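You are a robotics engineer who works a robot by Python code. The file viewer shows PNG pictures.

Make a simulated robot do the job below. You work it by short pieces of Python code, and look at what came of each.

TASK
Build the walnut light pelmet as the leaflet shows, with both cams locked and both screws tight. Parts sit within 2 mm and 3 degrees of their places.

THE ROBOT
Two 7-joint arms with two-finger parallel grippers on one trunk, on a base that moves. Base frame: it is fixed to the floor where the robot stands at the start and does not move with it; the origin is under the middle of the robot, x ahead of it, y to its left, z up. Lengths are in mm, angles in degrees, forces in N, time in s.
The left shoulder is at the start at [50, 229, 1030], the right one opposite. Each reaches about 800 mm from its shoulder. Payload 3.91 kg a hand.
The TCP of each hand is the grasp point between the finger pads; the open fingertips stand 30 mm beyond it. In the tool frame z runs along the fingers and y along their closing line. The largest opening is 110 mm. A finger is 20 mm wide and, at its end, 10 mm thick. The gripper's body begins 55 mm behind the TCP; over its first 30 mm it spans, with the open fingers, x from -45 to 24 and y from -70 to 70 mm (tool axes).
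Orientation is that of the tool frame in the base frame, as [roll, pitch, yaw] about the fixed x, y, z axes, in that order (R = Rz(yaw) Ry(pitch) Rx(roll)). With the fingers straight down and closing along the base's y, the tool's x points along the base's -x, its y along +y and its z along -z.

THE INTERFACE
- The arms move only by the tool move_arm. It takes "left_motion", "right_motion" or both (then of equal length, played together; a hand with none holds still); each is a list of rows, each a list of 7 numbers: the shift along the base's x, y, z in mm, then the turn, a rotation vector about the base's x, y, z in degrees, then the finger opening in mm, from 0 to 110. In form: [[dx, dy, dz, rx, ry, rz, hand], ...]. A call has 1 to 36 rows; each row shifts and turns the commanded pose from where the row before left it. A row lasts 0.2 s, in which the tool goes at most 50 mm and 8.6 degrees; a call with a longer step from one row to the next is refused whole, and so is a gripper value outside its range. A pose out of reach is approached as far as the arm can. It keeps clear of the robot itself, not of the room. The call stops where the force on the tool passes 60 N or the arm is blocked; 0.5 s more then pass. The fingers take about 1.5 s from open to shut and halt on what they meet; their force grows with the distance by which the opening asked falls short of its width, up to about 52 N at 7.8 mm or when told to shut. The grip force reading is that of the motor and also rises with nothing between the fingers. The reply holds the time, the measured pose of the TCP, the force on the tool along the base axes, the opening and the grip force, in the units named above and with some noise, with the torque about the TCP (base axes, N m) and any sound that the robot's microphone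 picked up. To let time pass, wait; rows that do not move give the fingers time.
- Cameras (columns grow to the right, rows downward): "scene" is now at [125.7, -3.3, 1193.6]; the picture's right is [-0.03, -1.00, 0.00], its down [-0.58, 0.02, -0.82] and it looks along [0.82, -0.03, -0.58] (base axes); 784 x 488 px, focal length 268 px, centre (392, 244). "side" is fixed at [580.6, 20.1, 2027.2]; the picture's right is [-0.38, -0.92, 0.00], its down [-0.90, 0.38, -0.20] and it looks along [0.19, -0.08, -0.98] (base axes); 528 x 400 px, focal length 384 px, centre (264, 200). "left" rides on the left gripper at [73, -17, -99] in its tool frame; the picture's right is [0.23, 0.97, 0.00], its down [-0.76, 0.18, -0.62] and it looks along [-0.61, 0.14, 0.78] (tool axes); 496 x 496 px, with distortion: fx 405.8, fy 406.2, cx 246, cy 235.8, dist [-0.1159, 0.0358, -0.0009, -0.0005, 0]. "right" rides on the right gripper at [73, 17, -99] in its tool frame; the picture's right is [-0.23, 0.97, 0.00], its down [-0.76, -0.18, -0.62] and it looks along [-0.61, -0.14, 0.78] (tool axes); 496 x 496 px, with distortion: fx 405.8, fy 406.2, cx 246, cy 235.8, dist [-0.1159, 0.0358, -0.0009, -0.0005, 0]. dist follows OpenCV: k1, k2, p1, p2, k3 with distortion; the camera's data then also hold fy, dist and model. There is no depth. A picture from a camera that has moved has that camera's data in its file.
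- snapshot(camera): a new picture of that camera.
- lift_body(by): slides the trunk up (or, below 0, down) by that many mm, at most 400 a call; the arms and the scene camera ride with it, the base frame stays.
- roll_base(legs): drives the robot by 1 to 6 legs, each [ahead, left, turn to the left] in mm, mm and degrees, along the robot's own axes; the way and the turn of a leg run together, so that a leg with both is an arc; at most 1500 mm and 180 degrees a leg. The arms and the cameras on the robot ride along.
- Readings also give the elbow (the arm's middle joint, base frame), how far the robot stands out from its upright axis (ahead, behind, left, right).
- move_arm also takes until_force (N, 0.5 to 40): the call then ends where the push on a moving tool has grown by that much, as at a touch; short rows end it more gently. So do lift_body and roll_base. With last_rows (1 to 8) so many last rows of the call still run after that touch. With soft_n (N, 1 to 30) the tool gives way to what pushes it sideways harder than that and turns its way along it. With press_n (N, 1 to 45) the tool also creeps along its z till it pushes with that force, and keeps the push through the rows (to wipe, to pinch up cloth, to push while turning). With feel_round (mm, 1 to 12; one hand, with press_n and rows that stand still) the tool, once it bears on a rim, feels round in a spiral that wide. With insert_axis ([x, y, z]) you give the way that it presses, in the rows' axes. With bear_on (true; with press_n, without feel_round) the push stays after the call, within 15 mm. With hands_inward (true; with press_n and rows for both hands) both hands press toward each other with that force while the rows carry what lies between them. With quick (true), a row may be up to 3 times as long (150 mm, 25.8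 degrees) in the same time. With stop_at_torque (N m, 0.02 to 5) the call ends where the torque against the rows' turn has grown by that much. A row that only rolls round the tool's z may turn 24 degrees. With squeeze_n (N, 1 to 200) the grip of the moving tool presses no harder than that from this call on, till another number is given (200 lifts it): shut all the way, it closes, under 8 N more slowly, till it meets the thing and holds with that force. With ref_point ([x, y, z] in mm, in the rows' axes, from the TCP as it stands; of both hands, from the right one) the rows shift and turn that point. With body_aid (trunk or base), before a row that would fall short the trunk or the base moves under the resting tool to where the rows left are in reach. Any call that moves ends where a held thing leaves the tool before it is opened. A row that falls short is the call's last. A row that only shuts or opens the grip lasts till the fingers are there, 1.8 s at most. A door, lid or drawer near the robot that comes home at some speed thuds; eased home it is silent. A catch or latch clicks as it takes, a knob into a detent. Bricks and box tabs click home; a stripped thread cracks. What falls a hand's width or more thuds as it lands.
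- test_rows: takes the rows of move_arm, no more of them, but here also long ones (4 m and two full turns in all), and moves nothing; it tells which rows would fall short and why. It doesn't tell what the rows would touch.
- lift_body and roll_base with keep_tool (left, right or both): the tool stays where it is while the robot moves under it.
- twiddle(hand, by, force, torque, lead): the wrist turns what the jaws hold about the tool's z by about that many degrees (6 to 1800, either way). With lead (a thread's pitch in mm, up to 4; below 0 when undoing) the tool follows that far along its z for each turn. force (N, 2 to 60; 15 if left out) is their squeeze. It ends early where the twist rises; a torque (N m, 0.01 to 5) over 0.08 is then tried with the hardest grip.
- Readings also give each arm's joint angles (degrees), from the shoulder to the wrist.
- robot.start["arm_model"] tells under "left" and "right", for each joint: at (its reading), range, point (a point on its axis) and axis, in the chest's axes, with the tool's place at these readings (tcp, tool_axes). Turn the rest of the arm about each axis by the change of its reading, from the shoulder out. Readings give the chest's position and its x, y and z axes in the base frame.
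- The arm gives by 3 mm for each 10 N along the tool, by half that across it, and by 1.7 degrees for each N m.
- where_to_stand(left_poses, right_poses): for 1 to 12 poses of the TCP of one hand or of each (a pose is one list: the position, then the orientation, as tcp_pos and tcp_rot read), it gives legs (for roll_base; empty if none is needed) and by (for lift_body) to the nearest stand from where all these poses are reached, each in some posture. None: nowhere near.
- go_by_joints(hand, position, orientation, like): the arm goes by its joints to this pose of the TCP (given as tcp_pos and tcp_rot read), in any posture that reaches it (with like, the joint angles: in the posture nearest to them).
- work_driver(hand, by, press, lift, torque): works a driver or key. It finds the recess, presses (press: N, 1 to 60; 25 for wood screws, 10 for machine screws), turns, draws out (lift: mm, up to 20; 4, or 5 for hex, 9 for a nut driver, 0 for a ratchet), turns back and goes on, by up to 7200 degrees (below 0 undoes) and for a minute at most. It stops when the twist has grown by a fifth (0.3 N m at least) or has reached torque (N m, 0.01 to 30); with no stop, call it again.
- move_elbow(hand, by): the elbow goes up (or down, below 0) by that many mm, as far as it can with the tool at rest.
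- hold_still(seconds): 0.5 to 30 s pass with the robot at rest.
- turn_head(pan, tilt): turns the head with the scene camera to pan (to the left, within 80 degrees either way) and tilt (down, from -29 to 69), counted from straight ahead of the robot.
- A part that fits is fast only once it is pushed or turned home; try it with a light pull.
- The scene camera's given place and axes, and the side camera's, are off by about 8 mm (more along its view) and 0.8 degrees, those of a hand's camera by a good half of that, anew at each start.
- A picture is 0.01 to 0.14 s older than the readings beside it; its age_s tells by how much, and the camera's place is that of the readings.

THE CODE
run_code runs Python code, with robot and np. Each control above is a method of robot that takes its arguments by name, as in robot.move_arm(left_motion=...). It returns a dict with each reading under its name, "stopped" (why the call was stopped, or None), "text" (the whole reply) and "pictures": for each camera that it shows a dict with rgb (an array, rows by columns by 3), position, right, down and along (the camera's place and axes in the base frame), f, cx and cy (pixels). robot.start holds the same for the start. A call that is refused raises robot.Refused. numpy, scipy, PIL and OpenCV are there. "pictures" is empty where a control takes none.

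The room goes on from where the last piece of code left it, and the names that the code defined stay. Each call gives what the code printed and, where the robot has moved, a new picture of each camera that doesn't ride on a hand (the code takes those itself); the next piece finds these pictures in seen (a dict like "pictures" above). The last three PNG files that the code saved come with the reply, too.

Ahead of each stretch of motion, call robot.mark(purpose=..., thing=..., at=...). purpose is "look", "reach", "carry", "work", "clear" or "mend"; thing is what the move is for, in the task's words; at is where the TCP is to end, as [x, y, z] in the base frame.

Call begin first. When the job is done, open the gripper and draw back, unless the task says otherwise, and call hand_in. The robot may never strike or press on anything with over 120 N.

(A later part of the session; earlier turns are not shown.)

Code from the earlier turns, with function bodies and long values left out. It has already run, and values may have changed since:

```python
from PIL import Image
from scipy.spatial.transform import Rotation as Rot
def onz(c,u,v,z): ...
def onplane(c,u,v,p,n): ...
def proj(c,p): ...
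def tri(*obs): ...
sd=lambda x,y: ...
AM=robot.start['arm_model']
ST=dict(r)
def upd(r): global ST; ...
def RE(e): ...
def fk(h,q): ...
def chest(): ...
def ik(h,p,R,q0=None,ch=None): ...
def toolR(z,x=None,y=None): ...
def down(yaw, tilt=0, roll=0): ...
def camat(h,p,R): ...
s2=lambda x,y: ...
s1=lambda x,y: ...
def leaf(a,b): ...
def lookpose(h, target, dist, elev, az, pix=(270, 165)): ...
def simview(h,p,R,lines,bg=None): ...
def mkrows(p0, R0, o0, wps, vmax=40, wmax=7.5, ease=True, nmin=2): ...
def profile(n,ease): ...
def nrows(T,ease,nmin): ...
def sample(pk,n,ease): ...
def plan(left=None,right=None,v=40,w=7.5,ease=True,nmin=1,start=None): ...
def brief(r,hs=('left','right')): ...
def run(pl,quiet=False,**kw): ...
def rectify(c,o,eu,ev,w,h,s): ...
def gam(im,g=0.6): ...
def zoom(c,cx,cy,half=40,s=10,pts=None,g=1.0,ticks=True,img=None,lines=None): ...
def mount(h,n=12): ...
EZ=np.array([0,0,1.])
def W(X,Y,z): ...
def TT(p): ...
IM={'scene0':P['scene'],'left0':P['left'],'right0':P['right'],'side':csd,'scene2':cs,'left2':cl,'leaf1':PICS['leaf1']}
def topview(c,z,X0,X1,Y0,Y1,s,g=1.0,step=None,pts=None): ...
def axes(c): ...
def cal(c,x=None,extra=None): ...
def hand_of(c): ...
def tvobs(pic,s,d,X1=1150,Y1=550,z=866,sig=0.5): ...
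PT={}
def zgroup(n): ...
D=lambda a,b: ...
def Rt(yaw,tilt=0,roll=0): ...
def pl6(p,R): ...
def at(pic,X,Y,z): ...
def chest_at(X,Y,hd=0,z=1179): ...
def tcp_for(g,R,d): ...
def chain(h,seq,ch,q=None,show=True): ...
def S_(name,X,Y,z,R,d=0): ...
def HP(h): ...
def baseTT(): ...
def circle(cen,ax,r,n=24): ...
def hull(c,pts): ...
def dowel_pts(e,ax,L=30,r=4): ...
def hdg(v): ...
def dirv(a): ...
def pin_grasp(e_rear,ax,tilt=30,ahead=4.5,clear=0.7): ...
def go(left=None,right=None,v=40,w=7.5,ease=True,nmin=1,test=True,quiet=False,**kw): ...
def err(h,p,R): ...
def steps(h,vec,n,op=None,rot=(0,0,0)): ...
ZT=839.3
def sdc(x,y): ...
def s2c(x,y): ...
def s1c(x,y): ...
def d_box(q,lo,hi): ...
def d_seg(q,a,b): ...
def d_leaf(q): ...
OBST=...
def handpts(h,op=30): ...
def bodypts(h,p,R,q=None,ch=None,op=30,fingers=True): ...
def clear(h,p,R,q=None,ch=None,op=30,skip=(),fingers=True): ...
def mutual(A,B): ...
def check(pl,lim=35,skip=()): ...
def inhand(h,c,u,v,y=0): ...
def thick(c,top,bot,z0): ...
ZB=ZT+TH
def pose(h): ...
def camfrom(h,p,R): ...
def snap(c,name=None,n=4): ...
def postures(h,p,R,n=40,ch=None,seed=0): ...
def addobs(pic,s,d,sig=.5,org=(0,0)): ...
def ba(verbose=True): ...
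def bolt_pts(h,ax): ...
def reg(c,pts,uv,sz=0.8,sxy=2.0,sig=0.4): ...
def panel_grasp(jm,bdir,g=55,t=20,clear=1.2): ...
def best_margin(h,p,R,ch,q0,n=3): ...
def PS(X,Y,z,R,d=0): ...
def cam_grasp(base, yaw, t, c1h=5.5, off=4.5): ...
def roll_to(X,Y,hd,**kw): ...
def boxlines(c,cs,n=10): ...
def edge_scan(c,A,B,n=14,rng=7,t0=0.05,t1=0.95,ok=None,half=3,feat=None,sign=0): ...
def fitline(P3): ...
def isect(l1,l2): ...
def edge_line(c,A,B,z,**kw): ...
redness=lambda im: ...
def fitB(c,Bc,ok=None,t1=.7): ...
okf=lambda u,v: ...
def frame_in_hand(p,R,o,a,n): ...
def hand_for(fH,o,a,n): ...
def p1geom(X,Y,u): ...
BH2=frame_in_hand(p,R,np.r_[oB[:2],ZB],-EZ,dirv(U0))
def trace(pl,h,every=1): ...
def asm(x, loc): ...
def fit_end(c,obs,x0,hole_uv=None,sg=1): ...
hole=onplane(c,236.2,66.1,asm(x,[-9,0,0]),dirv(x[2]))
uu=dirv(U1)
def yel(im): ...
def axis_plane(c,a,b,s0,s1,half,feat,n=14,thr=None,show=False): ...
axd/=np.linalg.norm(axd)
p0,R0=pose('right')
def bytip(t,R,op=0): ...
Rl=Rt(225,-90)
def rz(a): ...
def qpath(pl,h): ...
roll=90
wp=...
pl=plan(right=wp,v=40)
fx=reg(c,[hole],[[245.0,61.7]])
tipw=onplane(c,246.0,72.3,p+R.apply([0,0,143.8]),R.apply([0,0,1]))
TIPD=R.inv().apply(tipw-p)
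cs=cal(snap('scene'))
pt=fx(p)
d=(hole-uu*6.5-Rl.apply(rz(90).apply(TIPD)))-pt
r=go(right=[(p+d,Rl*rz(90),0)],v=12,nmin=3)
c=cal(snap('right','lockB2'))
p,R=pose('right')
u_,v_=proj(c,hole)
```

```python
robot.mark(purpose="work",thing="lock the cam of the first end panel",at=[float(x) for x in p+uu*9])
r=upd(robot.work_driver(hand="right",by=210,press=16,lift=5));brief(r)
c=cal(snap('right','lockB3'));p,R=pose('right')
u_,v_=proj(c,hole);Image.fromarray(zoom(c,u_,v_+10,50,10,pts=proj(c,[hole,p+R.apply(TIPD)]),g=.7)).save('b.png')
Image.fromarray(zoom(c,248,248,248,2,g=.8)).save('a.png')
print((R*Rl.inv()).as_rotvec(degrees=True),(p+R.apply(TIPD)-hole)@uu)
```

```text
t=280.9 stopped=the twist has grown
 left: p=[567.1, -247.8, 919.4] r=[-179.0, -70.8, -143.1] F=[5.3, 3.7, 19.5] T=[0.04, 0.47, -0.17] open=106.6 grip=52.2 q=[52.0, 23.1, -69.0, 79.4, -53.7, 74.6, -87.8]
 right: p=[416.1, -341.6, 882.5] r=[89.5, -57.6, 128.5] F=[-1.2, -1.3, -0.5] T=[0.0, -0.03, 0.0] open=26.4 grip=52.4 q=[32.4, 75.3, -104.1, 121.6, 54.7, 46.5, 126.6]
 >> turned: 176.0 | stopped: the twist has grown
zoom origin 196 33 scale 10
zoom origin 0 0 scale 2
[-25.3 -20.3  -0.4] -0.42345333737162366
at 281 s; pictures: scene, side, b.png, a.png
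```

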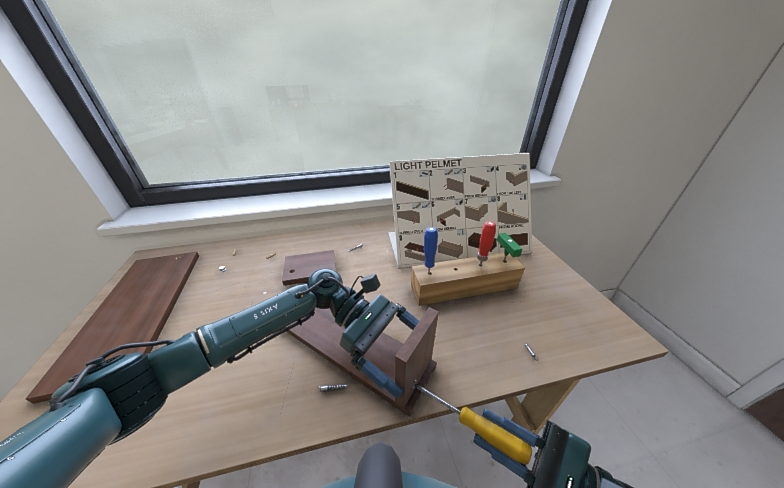

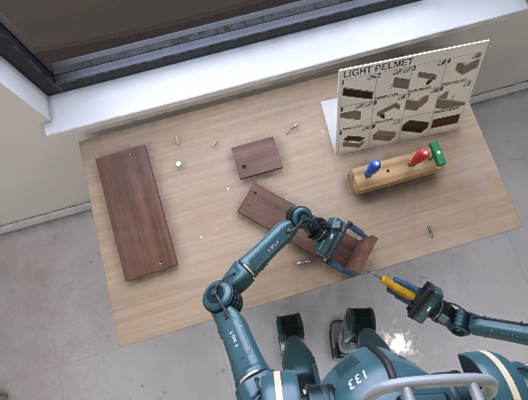

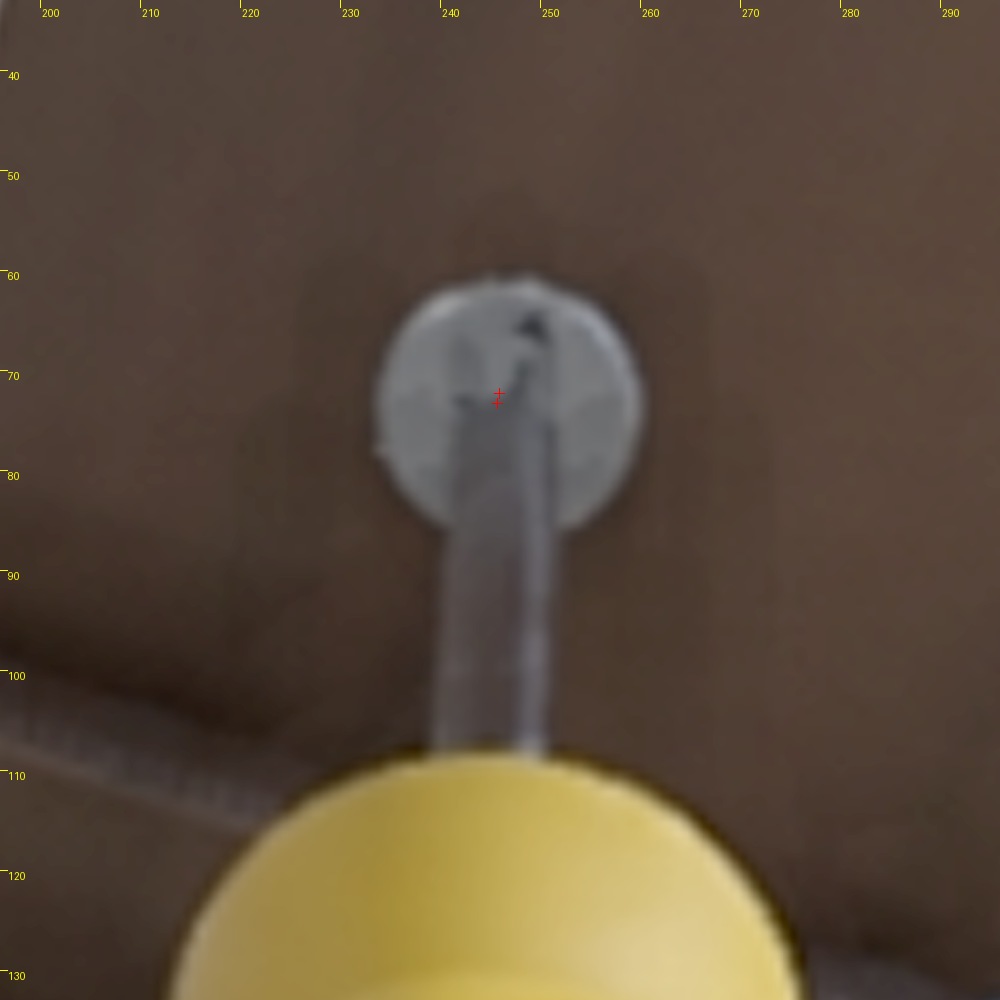

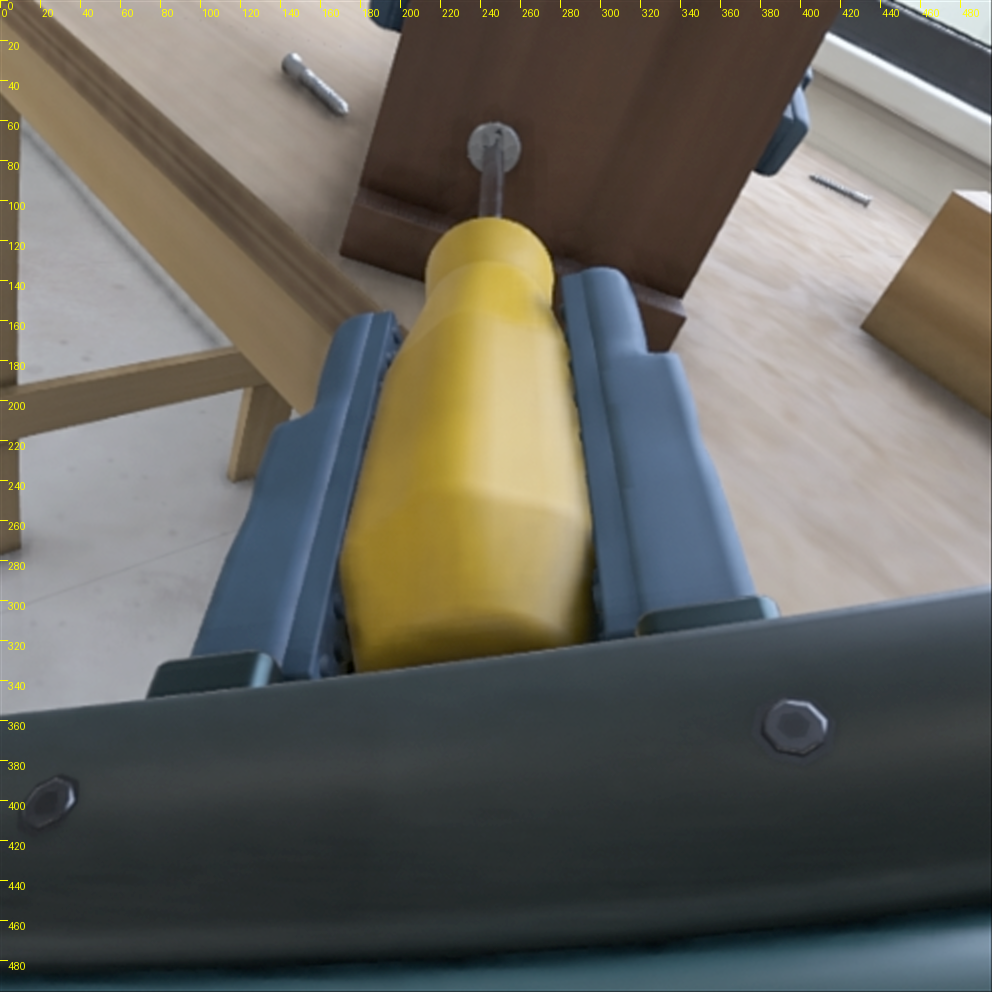

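```python
a=onplane(c,249.4,65.4,hole+uu*2,uu)-onplane(c,246.7,73.6,hole+uu*2,uu)
right_=np.cross(uu,EZ);print('arrow angle from up, clockwise',np.degrees(np.arctan2(a@right_,a[2])))
c0=cal(IM['lockB2']);a=onplane(c0,256.3,67.6,hole,uu)-onplane(c0,247.4,69.3,hole,uu);print('before',np.degrees(np.arctan2(a@right_,a[2])))
u_,v_=proj(c,hole-EZ*24.5);Image.fromarray(zoom(c,255,120,(95,60),6,g=.6)).save('b.png')
print([k for k in IM]);print(PT.keys())
```

```text
arrow angle from up, clockwise -1.8115770271431537
before -178.63064178807278
zoom origin 160 60 scale 6
['scene0', 'left0', 'right0', 'side', 'scene2', 'left2', 'leaf1', 'r_dow3a', 'left3', 'scene3', 'r_dow3b', 'r_dow3c', 'r_dow3d', 'r_hole1', 'r_hole2', 's_tmp', 'l_tmp', 'r_tmp', 'r_dow_in', 'r_dow_home', 'r_drv1', 'l_b1a', 'l_b1b', 'l_b1c', 'l_b1d', 'r_drv1b', 'scene4', 'l_bh1', 'l_bh2', 'l_bh3', 'l_bh4', 'r_drv2', 'r_drv3', 's_drv3', 'r_bolt1', 'l_bolt1', 'r_bolt2', 'l_bolt2', 'r_bolt3', 'l_bolt3', 'l_bolt4', 'r_bolt4', 'r_cam2a', 'r_cam2b', 'r_cam2c', 'r_cam2d', 'l_pass1', 'l_B1', 'l_B2', 'l_B3', 'l_B4', 'l_B5', 'l_B6', 'l_B7', 'l_B8', 's_P1', 'r_camh1', 'r_camh2', 'r_camh3', 'r_camh4', 'r_camh5', 'drv2', 'drv3', 'lockB1', 'lockB2', 'lockB3']
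dict_keys(['aBL', 'aBR', 'aFL', 'aFR', 'aH', 'bBL', 'bBR', 'bFL', 'bFR', 'boltL', 'boltR', 'dowL', 'dowR', 'fBL', 'fBR', 'fFL', 'fFR', 'sp1', 'sp2', 'sp3', 'sp4', 'spTBL', 'tBL', 'tBR', 'tFL', 'tFR', 'th1', 'th2', 'free_cam2', 'free_d3', 'free_blue', 'free_red', 'free_yel'])
at 281 s; pictures: b.png
```

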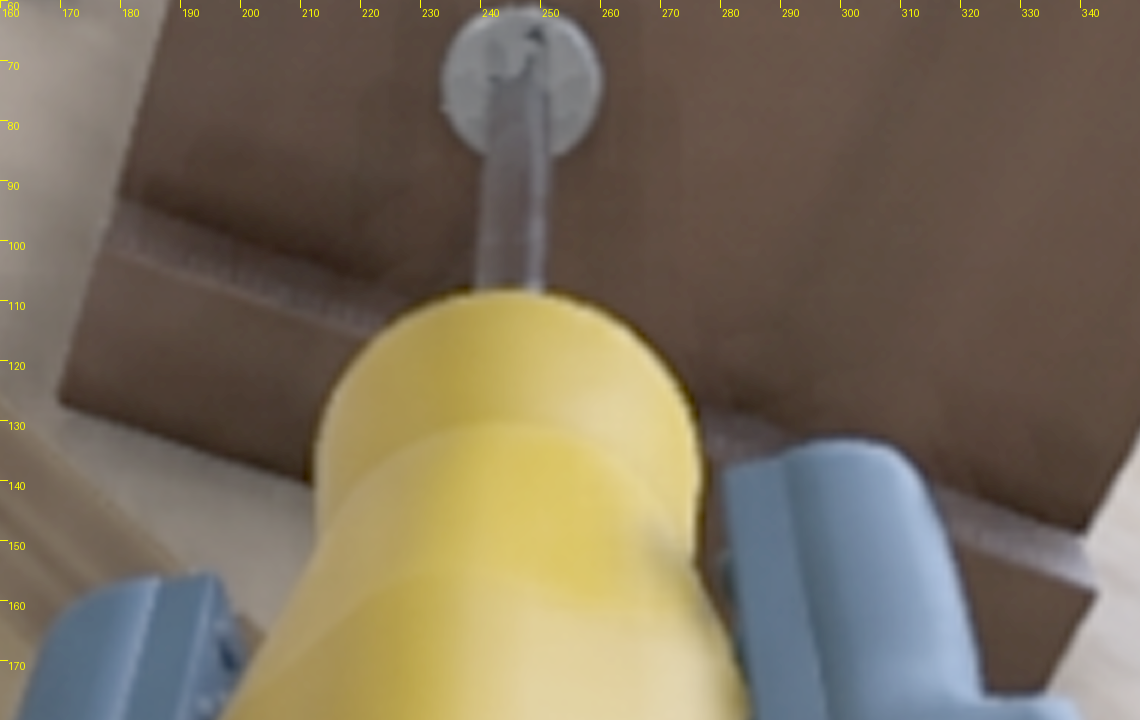

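```python
cs=cal(snap('scene'))
print('wall foot',[np.round(TT(onz(cs,u,v,0))).tolist() for u,v in ((620,300),(680,362),(735,413))])
pR,RR=pose('right');pL,RL=pose('left')
def fromhand(fH,p,R):
    o=p+R.apply(fH[0]);M=(R*fH[1]).as_matrix();return o,M[:,0],M[:,1]
o,a,n=fromhand(BH2,pL,RL);print('B frame',TT(o),TT(a),TT(n))
for r1,r2,r3,y1,y2,y3 in ((270,190,120,240,240,215),(280,200,130,250,250,215),(270,180,100,245,245,200)):
    wpR=[(pR-uu*25,RR,0),bytip(W(505,-290,900),Rt(y1,-74)*rz(r1)),bytip(W(485,-400,925),Rt(y2,-42)*rz(r2)),bytip(W(480,-520,946),Rt(y3,0)*rz(r3))]
    pl=plan(right=wpR,v=42,w=8.2);print(len(pl['right_motion']),qpath(pl,'right'),robot.test_rows(right_motion=pl['right_motion'][:36])['text'][:100])
```

```text
wall foot [[1199.0, -1845.0, 0.0], [768.0, -1768.0, 0.0], [519.0, -1749.0, 0.0]]
B frame [ 572.7 -197.9  856.1] [-0. -0. -1.] [ 0.7  0.7 -0. ]
29 {'err': np.float64(0.0), 'minq6': 45, 'maxstep': 9, 'margin': 4, 'end': [56, 83, -34, 120, -82, 111, 111]} every row is in reach
27 {'err': np.float64(0.0), 'minq6': 46, 'maxstep': 9, 'margin': 7, 'end': [73, 85, -53, 120, -81, 108, 120]} every row is in reach
29 {'err': np.float64(0.0), 'minq6': 46, 'maxstep': 8, 'margin': 6, 'end': [68, 85, -47, 120, -81, 109, 106]} every row is in reach
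at 281 s; pictures: scene, side
```

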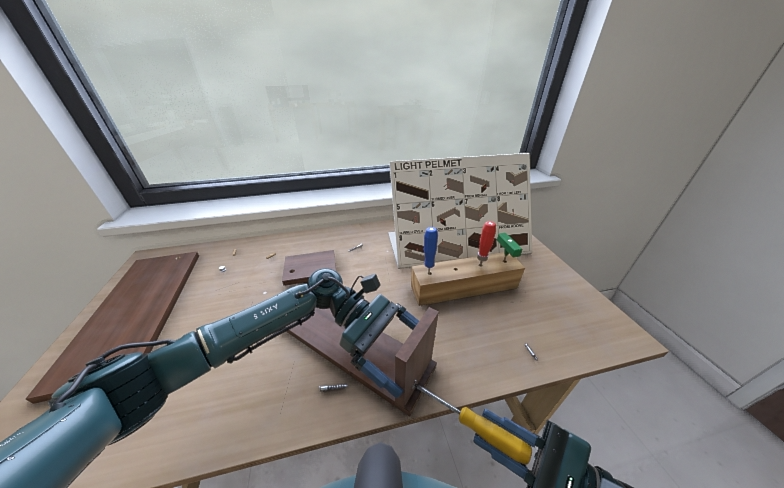

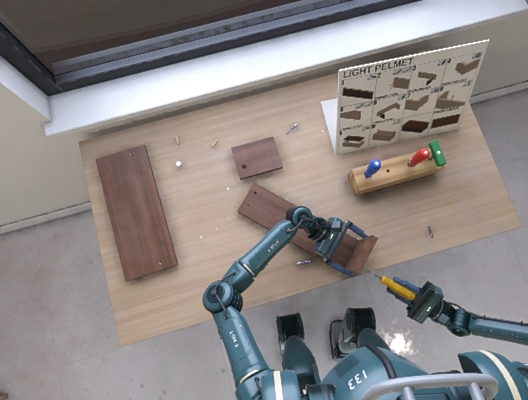

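```python
wpR=[(pR-uu*25,RR,0),bytip(W(505,-290,900),Rt(250,-74)*rz(280)),bytip(W(490,-400,925),Rt(250,-45)*rz(200)),bytip(W(500,-500,950),Rt(222,-14)*rz(135))]
pl=plan(right=wpR,v=42,w=8.2);n=len(pl['right_motion']);print(n,qpath(pl,'right'))
def slide_rows(p,piv,dpiv,dang,n,op,pw=1.0):
    s=np.linspace(0,1,n+1);s=s*s*(3-2*s);ang=dang*s**pw
    P=np.array([piv+dpiv*si+rz(a).apply(p-piv) for si,a in zip(s,ang)])
    return [[float(x) for x in np.r_[P[i+1]-P[i],0,0,ang[i+1]-ang[i],op]] for i in range(n)]
piv=o.copy();tgt=W(785,-180,o[2])
rowsL=[[0,0,0,0,0,0,90]]*3+[[0,0,1.4,0,0,0,90]]*2+slide_rows(pL,piv,tgt-piv,90-hdg(n_:=fromhand(BH2,pL,RL)[2]),n-5,90,.85)
pl['left_motion']=rowsL;print(hdg(n_))
check(pl,45);print(qpath(pl,'left'));tt=robot.test_rows(**pl)['text'];print(tt)
if 'short' not in tt:
    robot.mark(purpose="carry",thing="front board with the first end panel, to the middle of the table",at=[float(x) for x in pL+np.sum(rowsL,0)[:3]])
    r=run(pl)
```

```text
27 {'err': np.float64(0.0), 'minq6': 46, 'maxstep': 9, 'margin': 19, 'end': [70, 97, -53, 121, -73, 91, 110]}
44.04335732665135
27 rows; near: {} end q {'left': [52, 28, -61, 69, -56, 47, -77], 'right': [70, 97, -53, 121, -73, 91, 110]}
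{'err': np.float64(0.0), 'minq6': 47, 'maxstep': 2, 'margin': 40, 'end': [52, 28, -61, 69, -56, 47, -77]}
every row is in reach
t=287.3 stopped=None
 right: p=[411.9, -573.0, 1089.3] r=[-169.7, 9.9, -98.8] F=[0.0, 0.3, -0.5] T=[0.0, -0.01, 0.03] open=26.4 grip=52.1 q=[69.8, 97.3, -53.1, 121.6, -72.7, 90.0, 109.9]
 left: p=[756.0, -247.0, 918.9] r=[-179.1, -70.7, -97.7] F=[-6.1, -0.2, 10.3] T=[-0.32, 0.21, -0.09] open=106.6 grip=51.9 q=[51.3, 27.1, -60.4, 69.3, -57.8, 47.0, -76.9]
 >> left joints allow a turn about the tool's z of: [100.0, -310.0] | right joints allow a turn about the tool's z of: [60.0, -280.0]
at 287 s; pictures: scene, side
```

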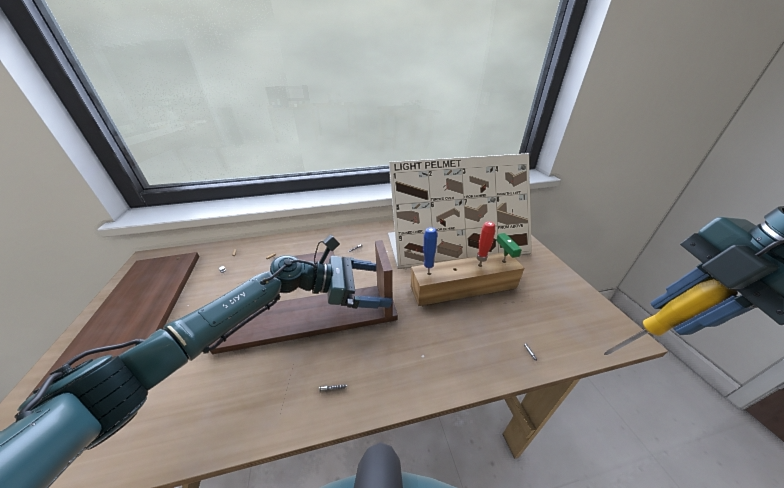

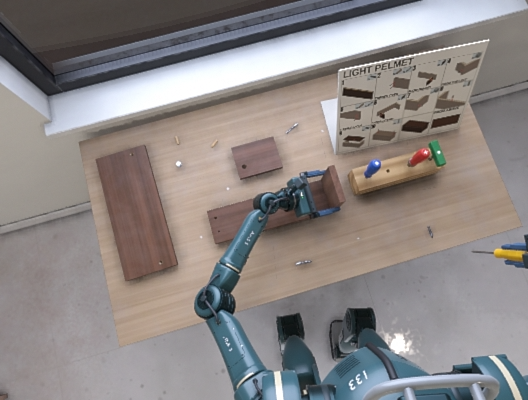

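```python
print(OBST.keys())
def obox(cen,half,ang=0):
    cen=np.array(cen,float);half=np.array(half,float);Rm=rz(-ang)
    def f(X):
        q=np.abs(Rm.apply(X-cen))-half;return np.linalg.norm(np.maximum(q,0),axis=1)+np.minimum(q.max(1),0)
    return f
pL,RL=pose('left');o,a,n_=fromhand(BH2,pL,RL);print('B',TT(o),hdg(n_),TT(a))
XB=np.array([TT(o)[0],TT(o)[1],hdg(n_)])
def set_asm(XB,withA=False):
    u=np.array([np.cos(np.radians(XB[2])),np.sin(np.radians(XB[2]))])
    OBST['front']=obox([*(XB[:2]+u*178.85),ZT+9],[199.8,53.5,9],XB[2]);OBST['B']=obox([*XB[:2],ZB+70.75],[9,53.5,70.75],XB[2])
    if withA: OBST['A']=obox([*(XB[:2]+u*357.7),ZB+70.75],[9,53.5,70.75],XB[2])
set_asm(XB);OBST['top']=obox([890,409,ZT+9],[199.5,80,9],2.4)
cs=cal(snap('scene','s_P2'));sd=cal(snap('side'))
x=np.r_[XB,0]
outl=asm(x,[[-21,-53.5,0],[-21,53.5,0],[378.7,53.5,0],[378.7,-53.5,0],[-21,-53.5,0]]);hs=asm(x,[[357.7,19.5,0],[357.7,-24.8,0]])
u_,v_=proj(sd,asm(x,[178,0,0]));Image.fromarray(zoom(sd,u_,v_,(85,50),7,lines=[proj(sd,outl)],pts=proj(sd,hs))).save('a.png')
Image.fromarray(zoom(cs,531,352,20,16)).save('b.png')
u_,v_=proj(sd,W(580,-440,ZT));Image.fromarray(zoom(sd,u_,v_,15,20)).save('c.png')
```

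```text
dict_keys(['table', 'rack', 'leaf', 'green', 'blue', 'yel', 'red'])
B [ 778.5 -184.   856. ] 89.34327392052028 [-0. -0. -1.]
zoom origin 188 159 scale 7
zoom origin 511 332 scale 16
zoom origin 410 219 scale 20
at 287 s; pictures: a.png, b.png, c.png
```

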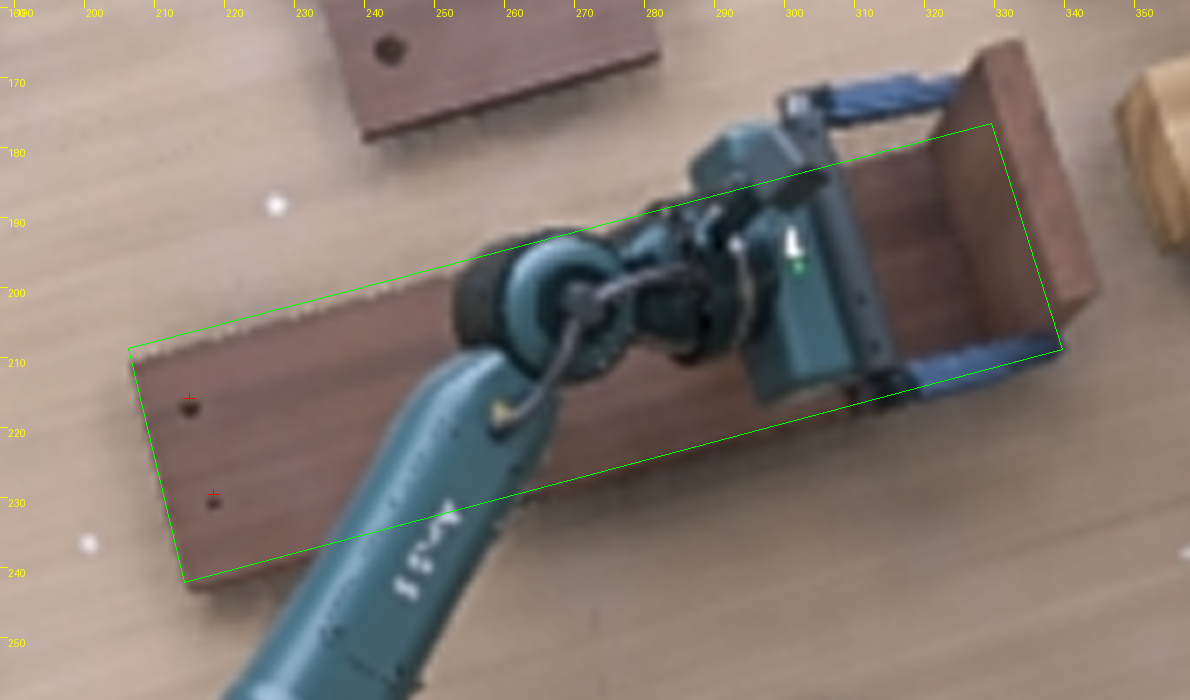

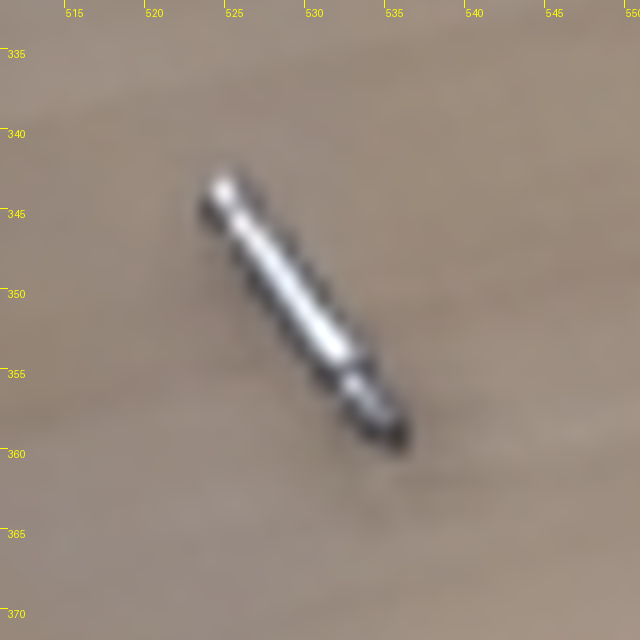

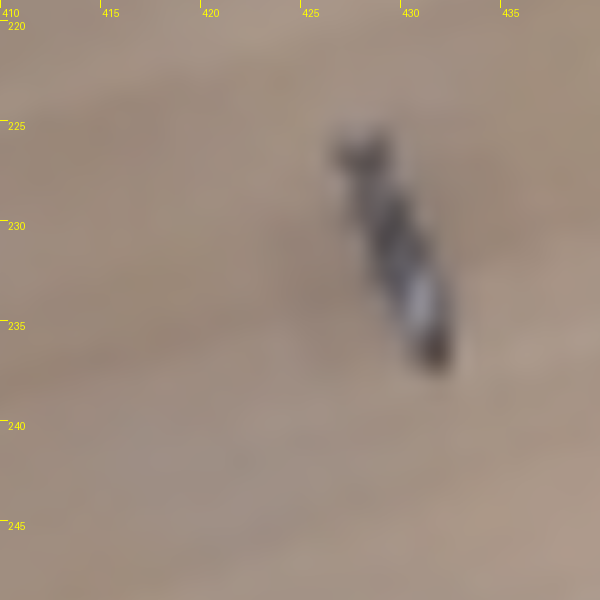

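```python
bh=onz(cs,524.3,343.3,ZT+3.5);bt=onz(cs,536.3,360.2,ZT+3.5);print(TT(bh),TT(bt),np.linalg.norm(bh-bt),hdg(bt-bh))
print(TT(onz(sd,427.9,225.3,ZT+3.5)),TT(onz(sd,431.9,237.8,ZT+3.5)))
hA=onz(sd,218.5,230.7,ZB);hD=onz(sd,215.1,217.3,ZB);print('holes',TT(hA),TT(hD))
XB[2]=hdg(hA-o)-np.degrees(np.arctan2(19.5,357.7));print(XB);set_asm(XB)
bax=(bt-bh)/np.linalg.norm(bt-bh)
pg,Rg=pin_grasp(bh,bax,25,11);print(TT(pg))
ch=chest_at(300,-170,-15)
for dp in ([0,0,0],-Rg.apply([0,0,60])):
    e,m,q=best_margin('left',pg+dp,Rg,ch,np.array([70,10,-60,50,-90,90,0.]));print(e,m,np.round(q),{k:round(v) for k,v in clear('left',pg+dp,Rg,q,ch,op=24).items() if v<60})
ub=dirv(XB[2])
wpL=[(pL+W(-1,4,1.5),RL,110),(pL+ub*48+[0,0,12],RL,110),(W(690,-95,975),Rt(115,-45),80),(W(570,-200,985),Rt(170,5),30)]
pl=plan(left=wpL,v=40,w=8);check(pl,45);print(qpath(pl,'left'));print(robot.test_rows(**pl)['text'])
```

```text
[ 602.5 -454.4  842.8] [ 562.7 -454.6  842.8] 39.735848233889 -179.74591318124416
[ 603.  -456.6  842.8] [ 563.  -454.7  842.8]
holes [760.  174.5 857.3] [803.1 174.3 857.3]
[ 778.5 -184.    89.8]
[ 595.1 -454.4  871.4]
0.020883535016187615 0.9680088479399664 [ 71. -22. -90.  46. -83.  86.  82.] {'table': 1, 'rack': 13, 'green': 28, 'yel': 54, 'red': 26}
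0.020956693262737566 1.516784303873905 [ 79. -21. -90.  45. -76.  89.  81.] {'table': 55, 'rack': 48, 'green': 22, 'yel': 37, 'red': 1}
17 rows; near: {('left', 'front'): (41, 1), ('left', 'B'): (1, 1)} end q {'left': [72, 4, -73, 96, -102, 107, 88]}
{'err': np.float64(0.0), 'minq6': 36, 'maxstep': 25, 'margin': 8, 'end': [72, 4, -73, 96, -102, 107, 88]}
every row is in reach
at 287 s; pictures: scene, side
```

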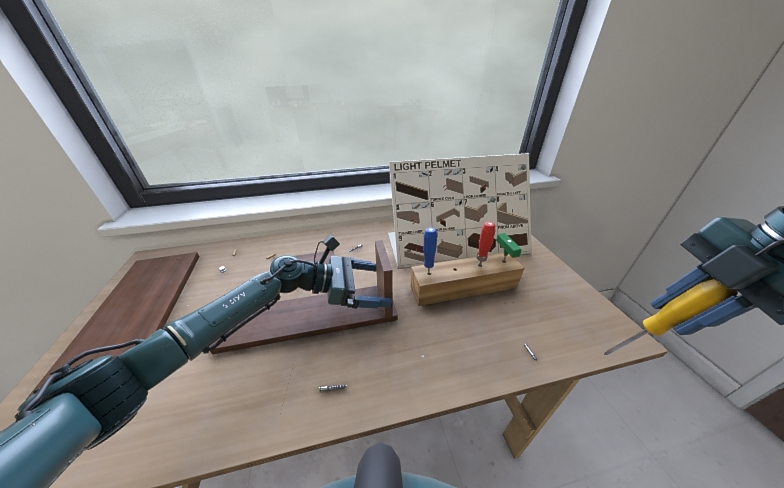

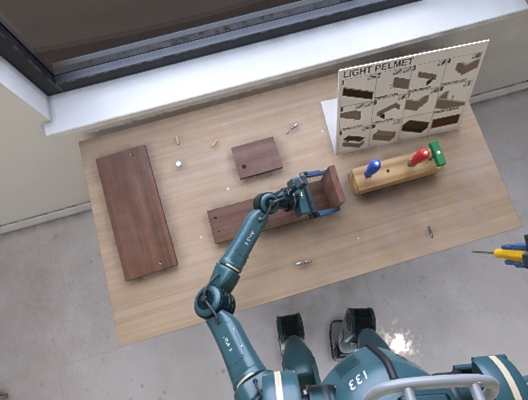

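```python
pg,Rg=pin_grasp(bh,bax,20,11)
for st in ((300,-170,-25),(290,-200,-25),(270,-180,-32),(250,-150,-40),(280,-230,-20)):
    ch=chest_at(*st);out=[]
    for dp in ([0,0,0],W(-5,0,50)):
        e,m,q=best_margin('left',pg+dp,Rg,ch,np.array([70,10,-60,50,-90,90,0.]));out.append((round(e,1),round(m),np.round(q).astype(int).tolist(),{k:round(v) for k,v in clear('left',pg+dp,Rg,q,ch,op=24).items() if v<45}))
    print(st,out)
```

```text
(300, -170, -25) [(np.float64(0.0), 16, [71, -7, -89, 66, -88, 82, 96], {'table': 1, 'rack': 27, 'green': 33, 'red': 35, 'B': 31}), (np.float64(0.0), 17, [78, -6, -89, 70, -82, 84, 100], {'green': 39, 'red': 40})]
(290, -200, -25) [(np.float64(0.0), 22, [65, -1, -81, 74, -96, 88, 98], {'table': 1, 'rack': 27, 'green': 33, 'red': 35, 'B': 9}), (np.float64(0.0), 23, [73, 0, -83, 78, -88, 89, 102], {'green': 39, 'red': 40, 'B': 34})]
(270, -180, -32) [(np.float64(0.0), 25, [64, 5, -76, 74, -98, 90, 98], {'table': 1, 'rack': 27, 'green': 33, 'red': 35, 'B': 6}), (np.float64(0.0), 25, [72, 6, -79, 78, -90, 90, 102], {'green': 39, 'red': 40, 'B': 29})]
(250, -150, -40) [(np.float64(0.0), 25, [63, 11, -73, 72, -99, 90, 97], {'table': 1, 'rack': 27, 'green': 33, 'red': 35, 'B': 7}), (np.float64(0.0), 25, [71, 13, -77, 77, -90, 90, 102], {'green': 39, 'red': 40, 'B': 30})]
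(280, -230, -20) [(np.float64(0.0), 22, [70, -1, -88, 75, -90, 85, 95], {'table': 1, 'rack': 27, 'green': 33, 'red': 35, 'B': 30}), (np.float64(0.0), 23, [74, 0, -85, 79, -86, 88, 99], {'green': 39, 'red': 40})]
at 287 s; pictures: none, as the robot has not moved
```

```python
for st in ((260,-280,-15),(240,-260,-20),(230,-240,-25),(250,-300,-10),(220,-280,-20)):
    ch=chest_at(*st);out=[]
    for q0 in ([70,10,-60,50,-90,90,0.],[50,0,-50,70,-110,100,90.]):
        e,m,q=best_margin('left',pg,Rg,ch,np.array(q0));out.append((round(e,1),round(m),np.round(q).astype(int).tolist(),np.round(TT(ch[1]@fk('left',q)[2][3]+ch[0])).tolist(),{k:round(v) for k,v in clear('left',pg,Rg,q,ch,op=24).items() if v<90 and k in 'Bblue'}))
    print(st,out)
```

```text
(260, -280, -15) [(np.float64(0.0), 25, [66, 2, -84, 79, -94, 90, 91], [641.0, -154.0, 1057.0], {'blue': 80, 'B': 39}), (np.float64(0.0), 25, [66, 2, -84, 79, -94, 90, 91], [641.0, -154.0, 1056.0], {'blue': 80, 'B': 39})]
(240, -260, -20) [(np.float64(0.0), 25, [67, 5, -82, 76, -94, 90, 90], [636.0, -154.0, 1059.0], {'blue': 83, 'B': 44}), (np.float64(0.0), 25, [67, 5, -82, 76, -94, 90, 90], [636.0, -154.0, 1058.0], {'blue': 83, 'B': 44})]
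(230, -240, -25) [(np.float64(0.0), 25, [66, 8, -80, 75, -94, 90, 90], [640.0, -154.0, 1058.0], {'blue': 81, 'B': 41}), (np.float64(0.0), 25, [66, 8, -80, 75, -95, 90, 90], [640.0, -154.0, 1057.0], {'blue': 81, 'B': 40})]
(250, -300, -10) [(np.float64(0.0), 22, [70, -1, -89, 76, -90, 88, 86], [622.0, -157.0, 1074.0], {'B': 62}), (np.float64(0.0), 22, [69, -1, -87, 76, -92, 90, 86], [619.0, -156.0, 1067.0], {'B': 60})]
(220, -280, -20) [(np.float64(0.0), 25, [67, 8, -82, 77, -93, 90, 87], [624.0, -156.0, 1063.0], {'blue': 89, 'B': 55}), (np.float64(0.0), 25, [67, 8, -82, 77, -93, 90, 87], [624.0, -156.0, 1062.0], {'blue': 89, 'B': 55})]
at 287 s; pictures: none, as the robot has not moved
```

```python
robot.mark(purpose="clear",thing="first end panel",at=[float(x) for x in W(600,-200,965)])
r=run({'left_motion':[[-0.8,0,1.2,0,0,0,110],[0,0,0,0,0,0,110]]})
pL,RL=pose('left')
wpL=[(pL+ub*50+[0,0,10],RL,110),(W(690,-95,975),Rt(115,-45),80),(W(590,-230,960),Rt(184,15),26)]
pl=plan(left=wpL,v=40,w=8);check(pl,45);print(qpath(pl,'left'));tt=robot.test_rows(**pl)['text'];print(tt)
if 'short' not in tt:
    r=run(pl)
    robot.mark(purpose="reach",thing="second cam bolt",at=[float(x) for x in pg])
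    r=roll_to(225,-280,-18)
    c=cal(snap('left','l_b2a'));Image.fromarray(zoom(c,248,248,248,2,pts=proj(c,[bh,bt]))).save('a.png');print(TT(pose('left')[0]))
```

```text
t=288.0 stopped=None
 left: p=[757.4, -246.5, 914.0] r=[-178.9, -69.7, -97.4] F=[-2.0, 0.3, 0.1] T=[0.05, 0.02, -0.06] open=110.1 grip=0.0 q=[51.4, 27.2, -61.0, 69.2, -58.6, 46.5, -76.5]
 >> left joints allow a turn about the tool's z of: [100.0, -310.0]
19 rows; near: {('left', 'front'): (35, 1), ('left', 'B'): (-1, 1)} end q {'left': [69, 0, -71, 80, -99, 104, 92]}
{'err': np.float64(0.0), 'minq6': 36, 'maxstep': 26, 'margin': 11, 'end': [69, 0, -71, 80, -99, 104, 92]}
every row is in reach
t=292.6 stopped=None
 left: p=[561.2, -295.3, 961.3] r=[-179.9, 15.0, -2.2] F=[-0.4, 0.9, 0.2] T=[-0.03, -0.01, -0.01] open=26.2 grip=0.0 q=[77.6, 1.9, -81.2, 80.9, -88.6, 95.6, 93.5]
 >> left joints allow a turn about the tool's z of: [260.0, -80.0]
t=295.0 stopped=None
 left: p=[514.4, -534.5, 962.3] r=[-179.9, 15.0, -9.8] F=[0.6, 0.3, -0.8] T=[-0.04, 0.01, 0.03] open=26.2 grip=0.0 q=[77.7, 1.9, -81.2, 80.9, -88.6, 95.6, 93.5]
 right: p=[330.8, -791.5, 1091.3] r=[-169.8, 10.0, -106.2] F=[1.6, 0.0, -1.1] T=[-0.01, 0.02, 0.01] open=26.4 grip=51.9 q=[69.9, 97.0, -52.8, 121.5, -72.5, 90.5, 110.0]
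base (array([ 223.6, -278. ]), -18.0)
zoom origin 0 0 scale 2
[ 571.4 -472.5  961.9]
at 295 s; pictures: scene, side, a.png
```

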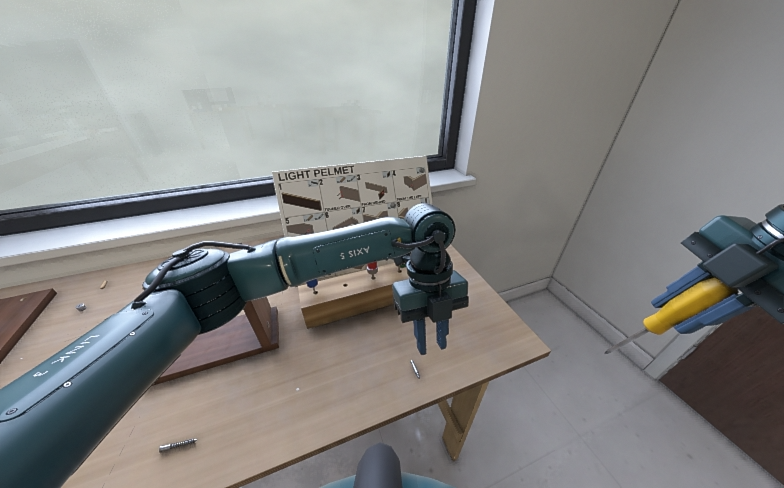

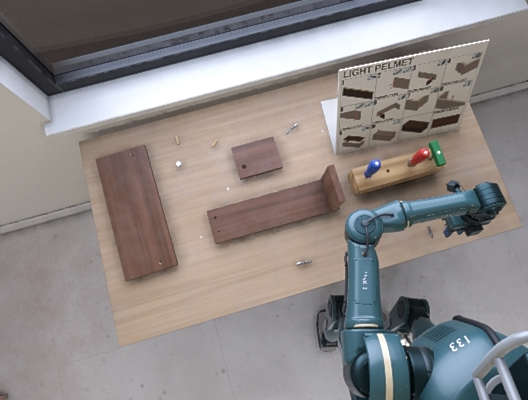

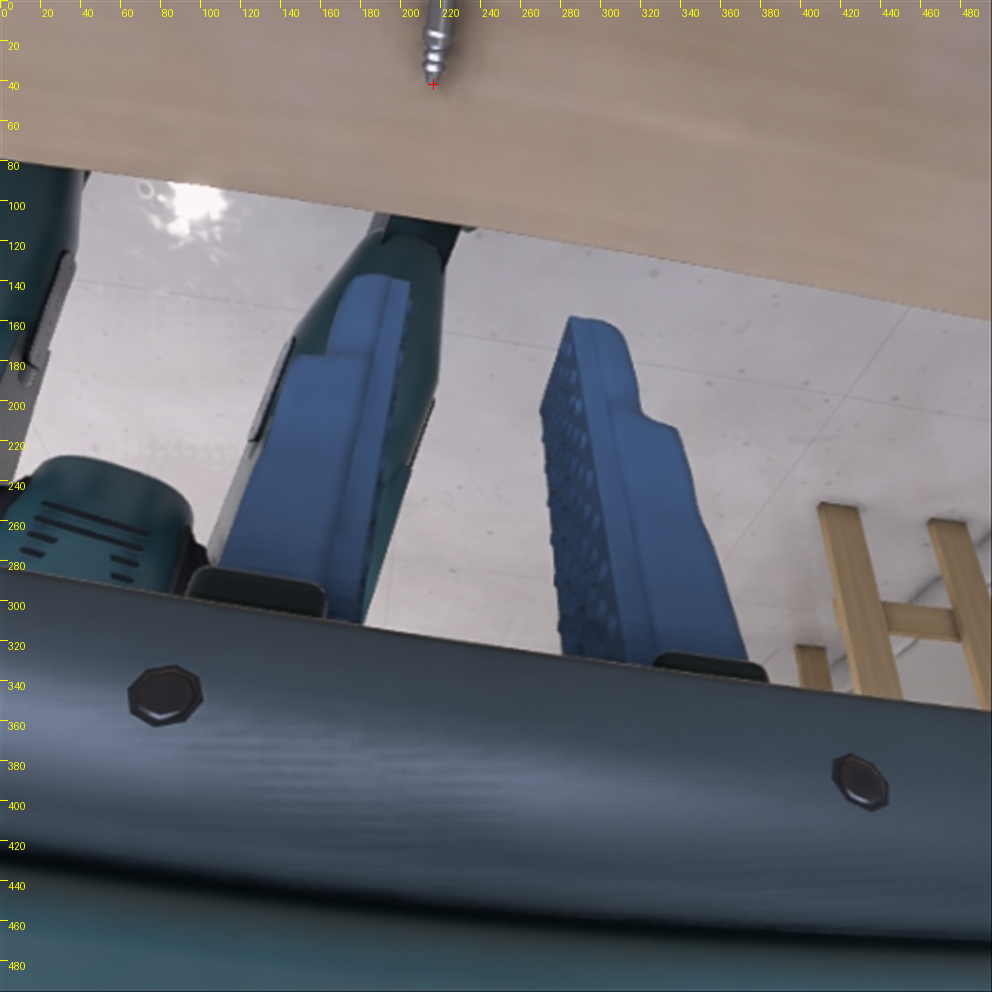

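```python
pl=plan(left=[(pg+[0,0,18],Rg,24)],v=30,nmin=4);check(pl,45)
r=run(pl);err('left',pg+[0,0,18],Rg)
c=cal(snap('left','l_b2b'))
u_,v_=proj(c,(bh+bt)/2);Image.fromarray(zoom(c,u_,v_,60,8,pts=proj(c,[bh,bt]))).save('a.png')
```

```text
4 rows; near: {('left', 'table'): (19, 4), ('left', 'rack'): (39, 4), ('left', 'green'): (33, 3), ('left', 'red'): (35, 4)} end q {'left': [70, 5, -84, 75, -90, 90, 87]}
t=296.1 stopped=None
 left: p=[535.4, -519.8, 888.1] r=[-179.9, 20.0, -6.4] F=[-1.6, -0.3, 0.1] T=[0.03, -0.02, 0.0] open=24.2 grip=0.0 q=[70.4, 5.1, -83.8, 75.2, -89.9, 90.2, 87.3]
 >> left joints allow a turn about the tool's z of: [260.0, -80.0]
left err T [-0.88, -1.36, -0.87] rot [0.1, 0.01, -0.09]
zoom origin 181 74 scale 8
at 296 s; pictures: scene, side, a.png
```

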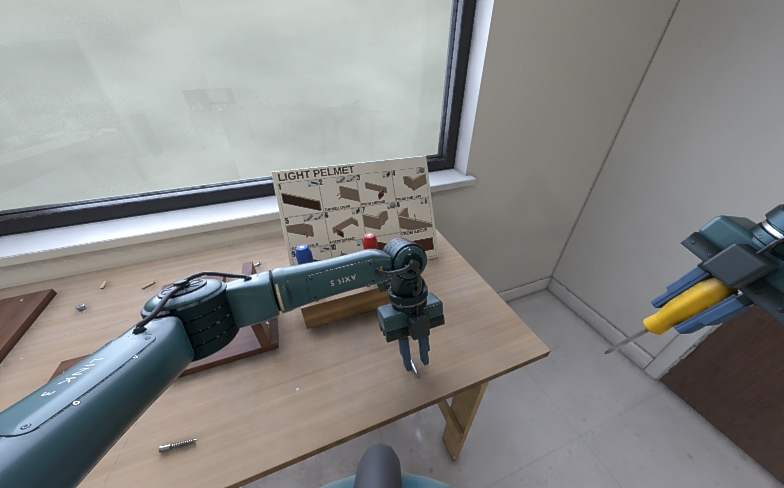

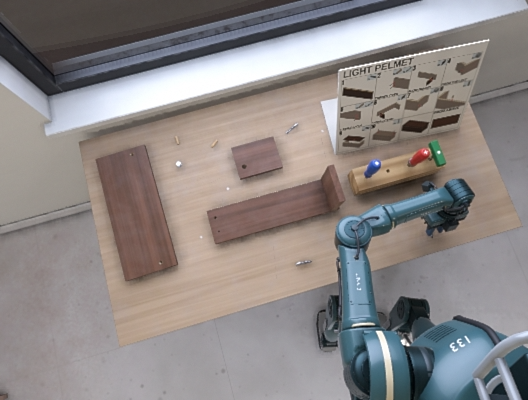

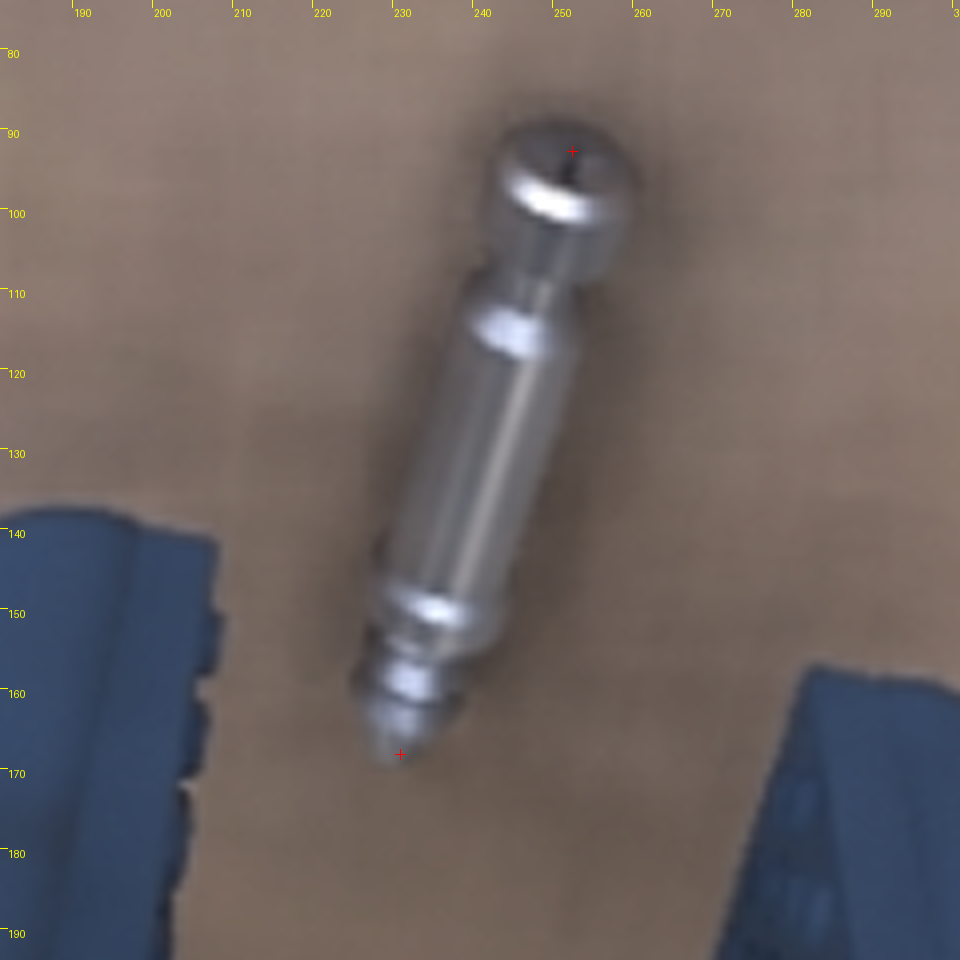

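```python
bh=onz(c,251.8,94.0,ZT+3.3);bt=onz(c,230,168,ZT+3.4);bax=(bt-bh)/np.linalg.norm(bt-bh);print(TT(bh),TT(bt),np.linalg.norm(bt-bh),hdg(bax))
pg,Rg=pin_grasp(bh,bax,20,11)
r=go(left=[(pg+[0,0,3],Rg,22)],v=10,nmin=3);err('left',pg+[0,0,3],Rg)
r=run({'left_motion':steps('left',[0,0,-7],5,22)},until_force=3);err('left',pg,Rg)
```

```text
[ 601.8 -454.3  842.6] [ 562.6 -454.1  842.7] 39.12426071726256 179.76096670248205
t=297.0 stopped=None
 left: p=[538.5, -519.1, 875.6] r=[-179.8, 20.1, -6.7] F=[0.8, 0.3, -0.1] T=[-0.01, 0.0, -0.05] open=21.8 grip=0.0 q=[69.3, 5.1, -84.6, 74.1, -90.7, 89.2, 85.7]
 >> left joints allow a turn about the tool's z of: [250.0, -80.0]
left err T [2.1, -0.05, 1.1] rot [0.21, 0.07, -0.06]
t=298.6 stopped=stopped in row 5 (left hand): the force on the tool changed by as much as was asked; the commanded pose now lies on the row's line, as far along as the tool got
 left: p=[537.7, -518.7, 871.7] r=[-179.9, 20.1, -6.7] F=[-0.1, -1.0, -0.7] T=[0.01, 0.01, -0.01] open=21.8 grip=0.2 q=[69.0, 5.0, -84.9, 73.9, -90.9, 88.8, 85.5]
 >> left joints allow a turn about the tool's z of: [250.0, -80.0] | stopped in row 5 (left hand): the force on the tool changed by as much as was asked; the commanded pose now lies on the row's line, as far along as the tool got
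left err T [1.04, -0.22, 0.12] rot [0.1, 0.05, -0.0]
at 299 s; pictures: scene, side
```

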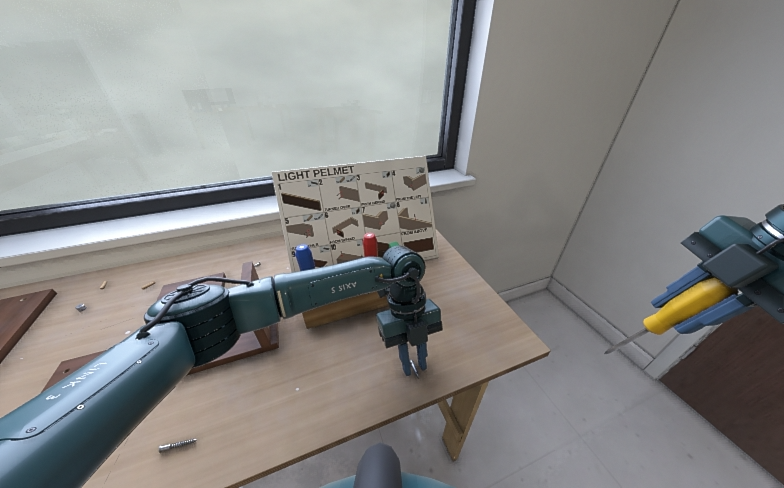

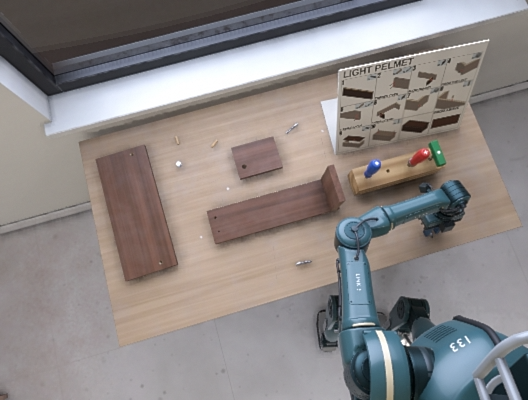

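```python
r=run({'left_motion':steps('left',W(-1,0,-0.2),2,22)[:1]+steps('left',[0,0,0],2,0)},squeeze_n=40)
c=cal(snap('left','l_b2c'));p,R=pose('left');print('head in hand',R.inv().apply(bh-p))
u_,v_=proj(c,(bh+bt)/2);Image.fromarray(zoom(c,u_,v_,60,8,pts=proj(c,[bh,bt]))).save('a.png')
```

```text
t=299.8 stopped=None
 left: p=[535.6, -518.5, 871.9] r=[-179.8, 20.1, -6.7] F=[0.1, 1.4, 0.1] T=[0.05, -0.02, -0.02] open=4.3 grip=50.0 q=[69.0, 5.1, -84.9, 74.1, -91.0, 88.8, 85.7]
 >> left joints allow a turn about the tool's z of: [250.0, -80.0]
head in hand [19.6  0.8 23.8]
zoom origin 182 110 scale 8
at 300 s; pictures: scene, side, a.png
```

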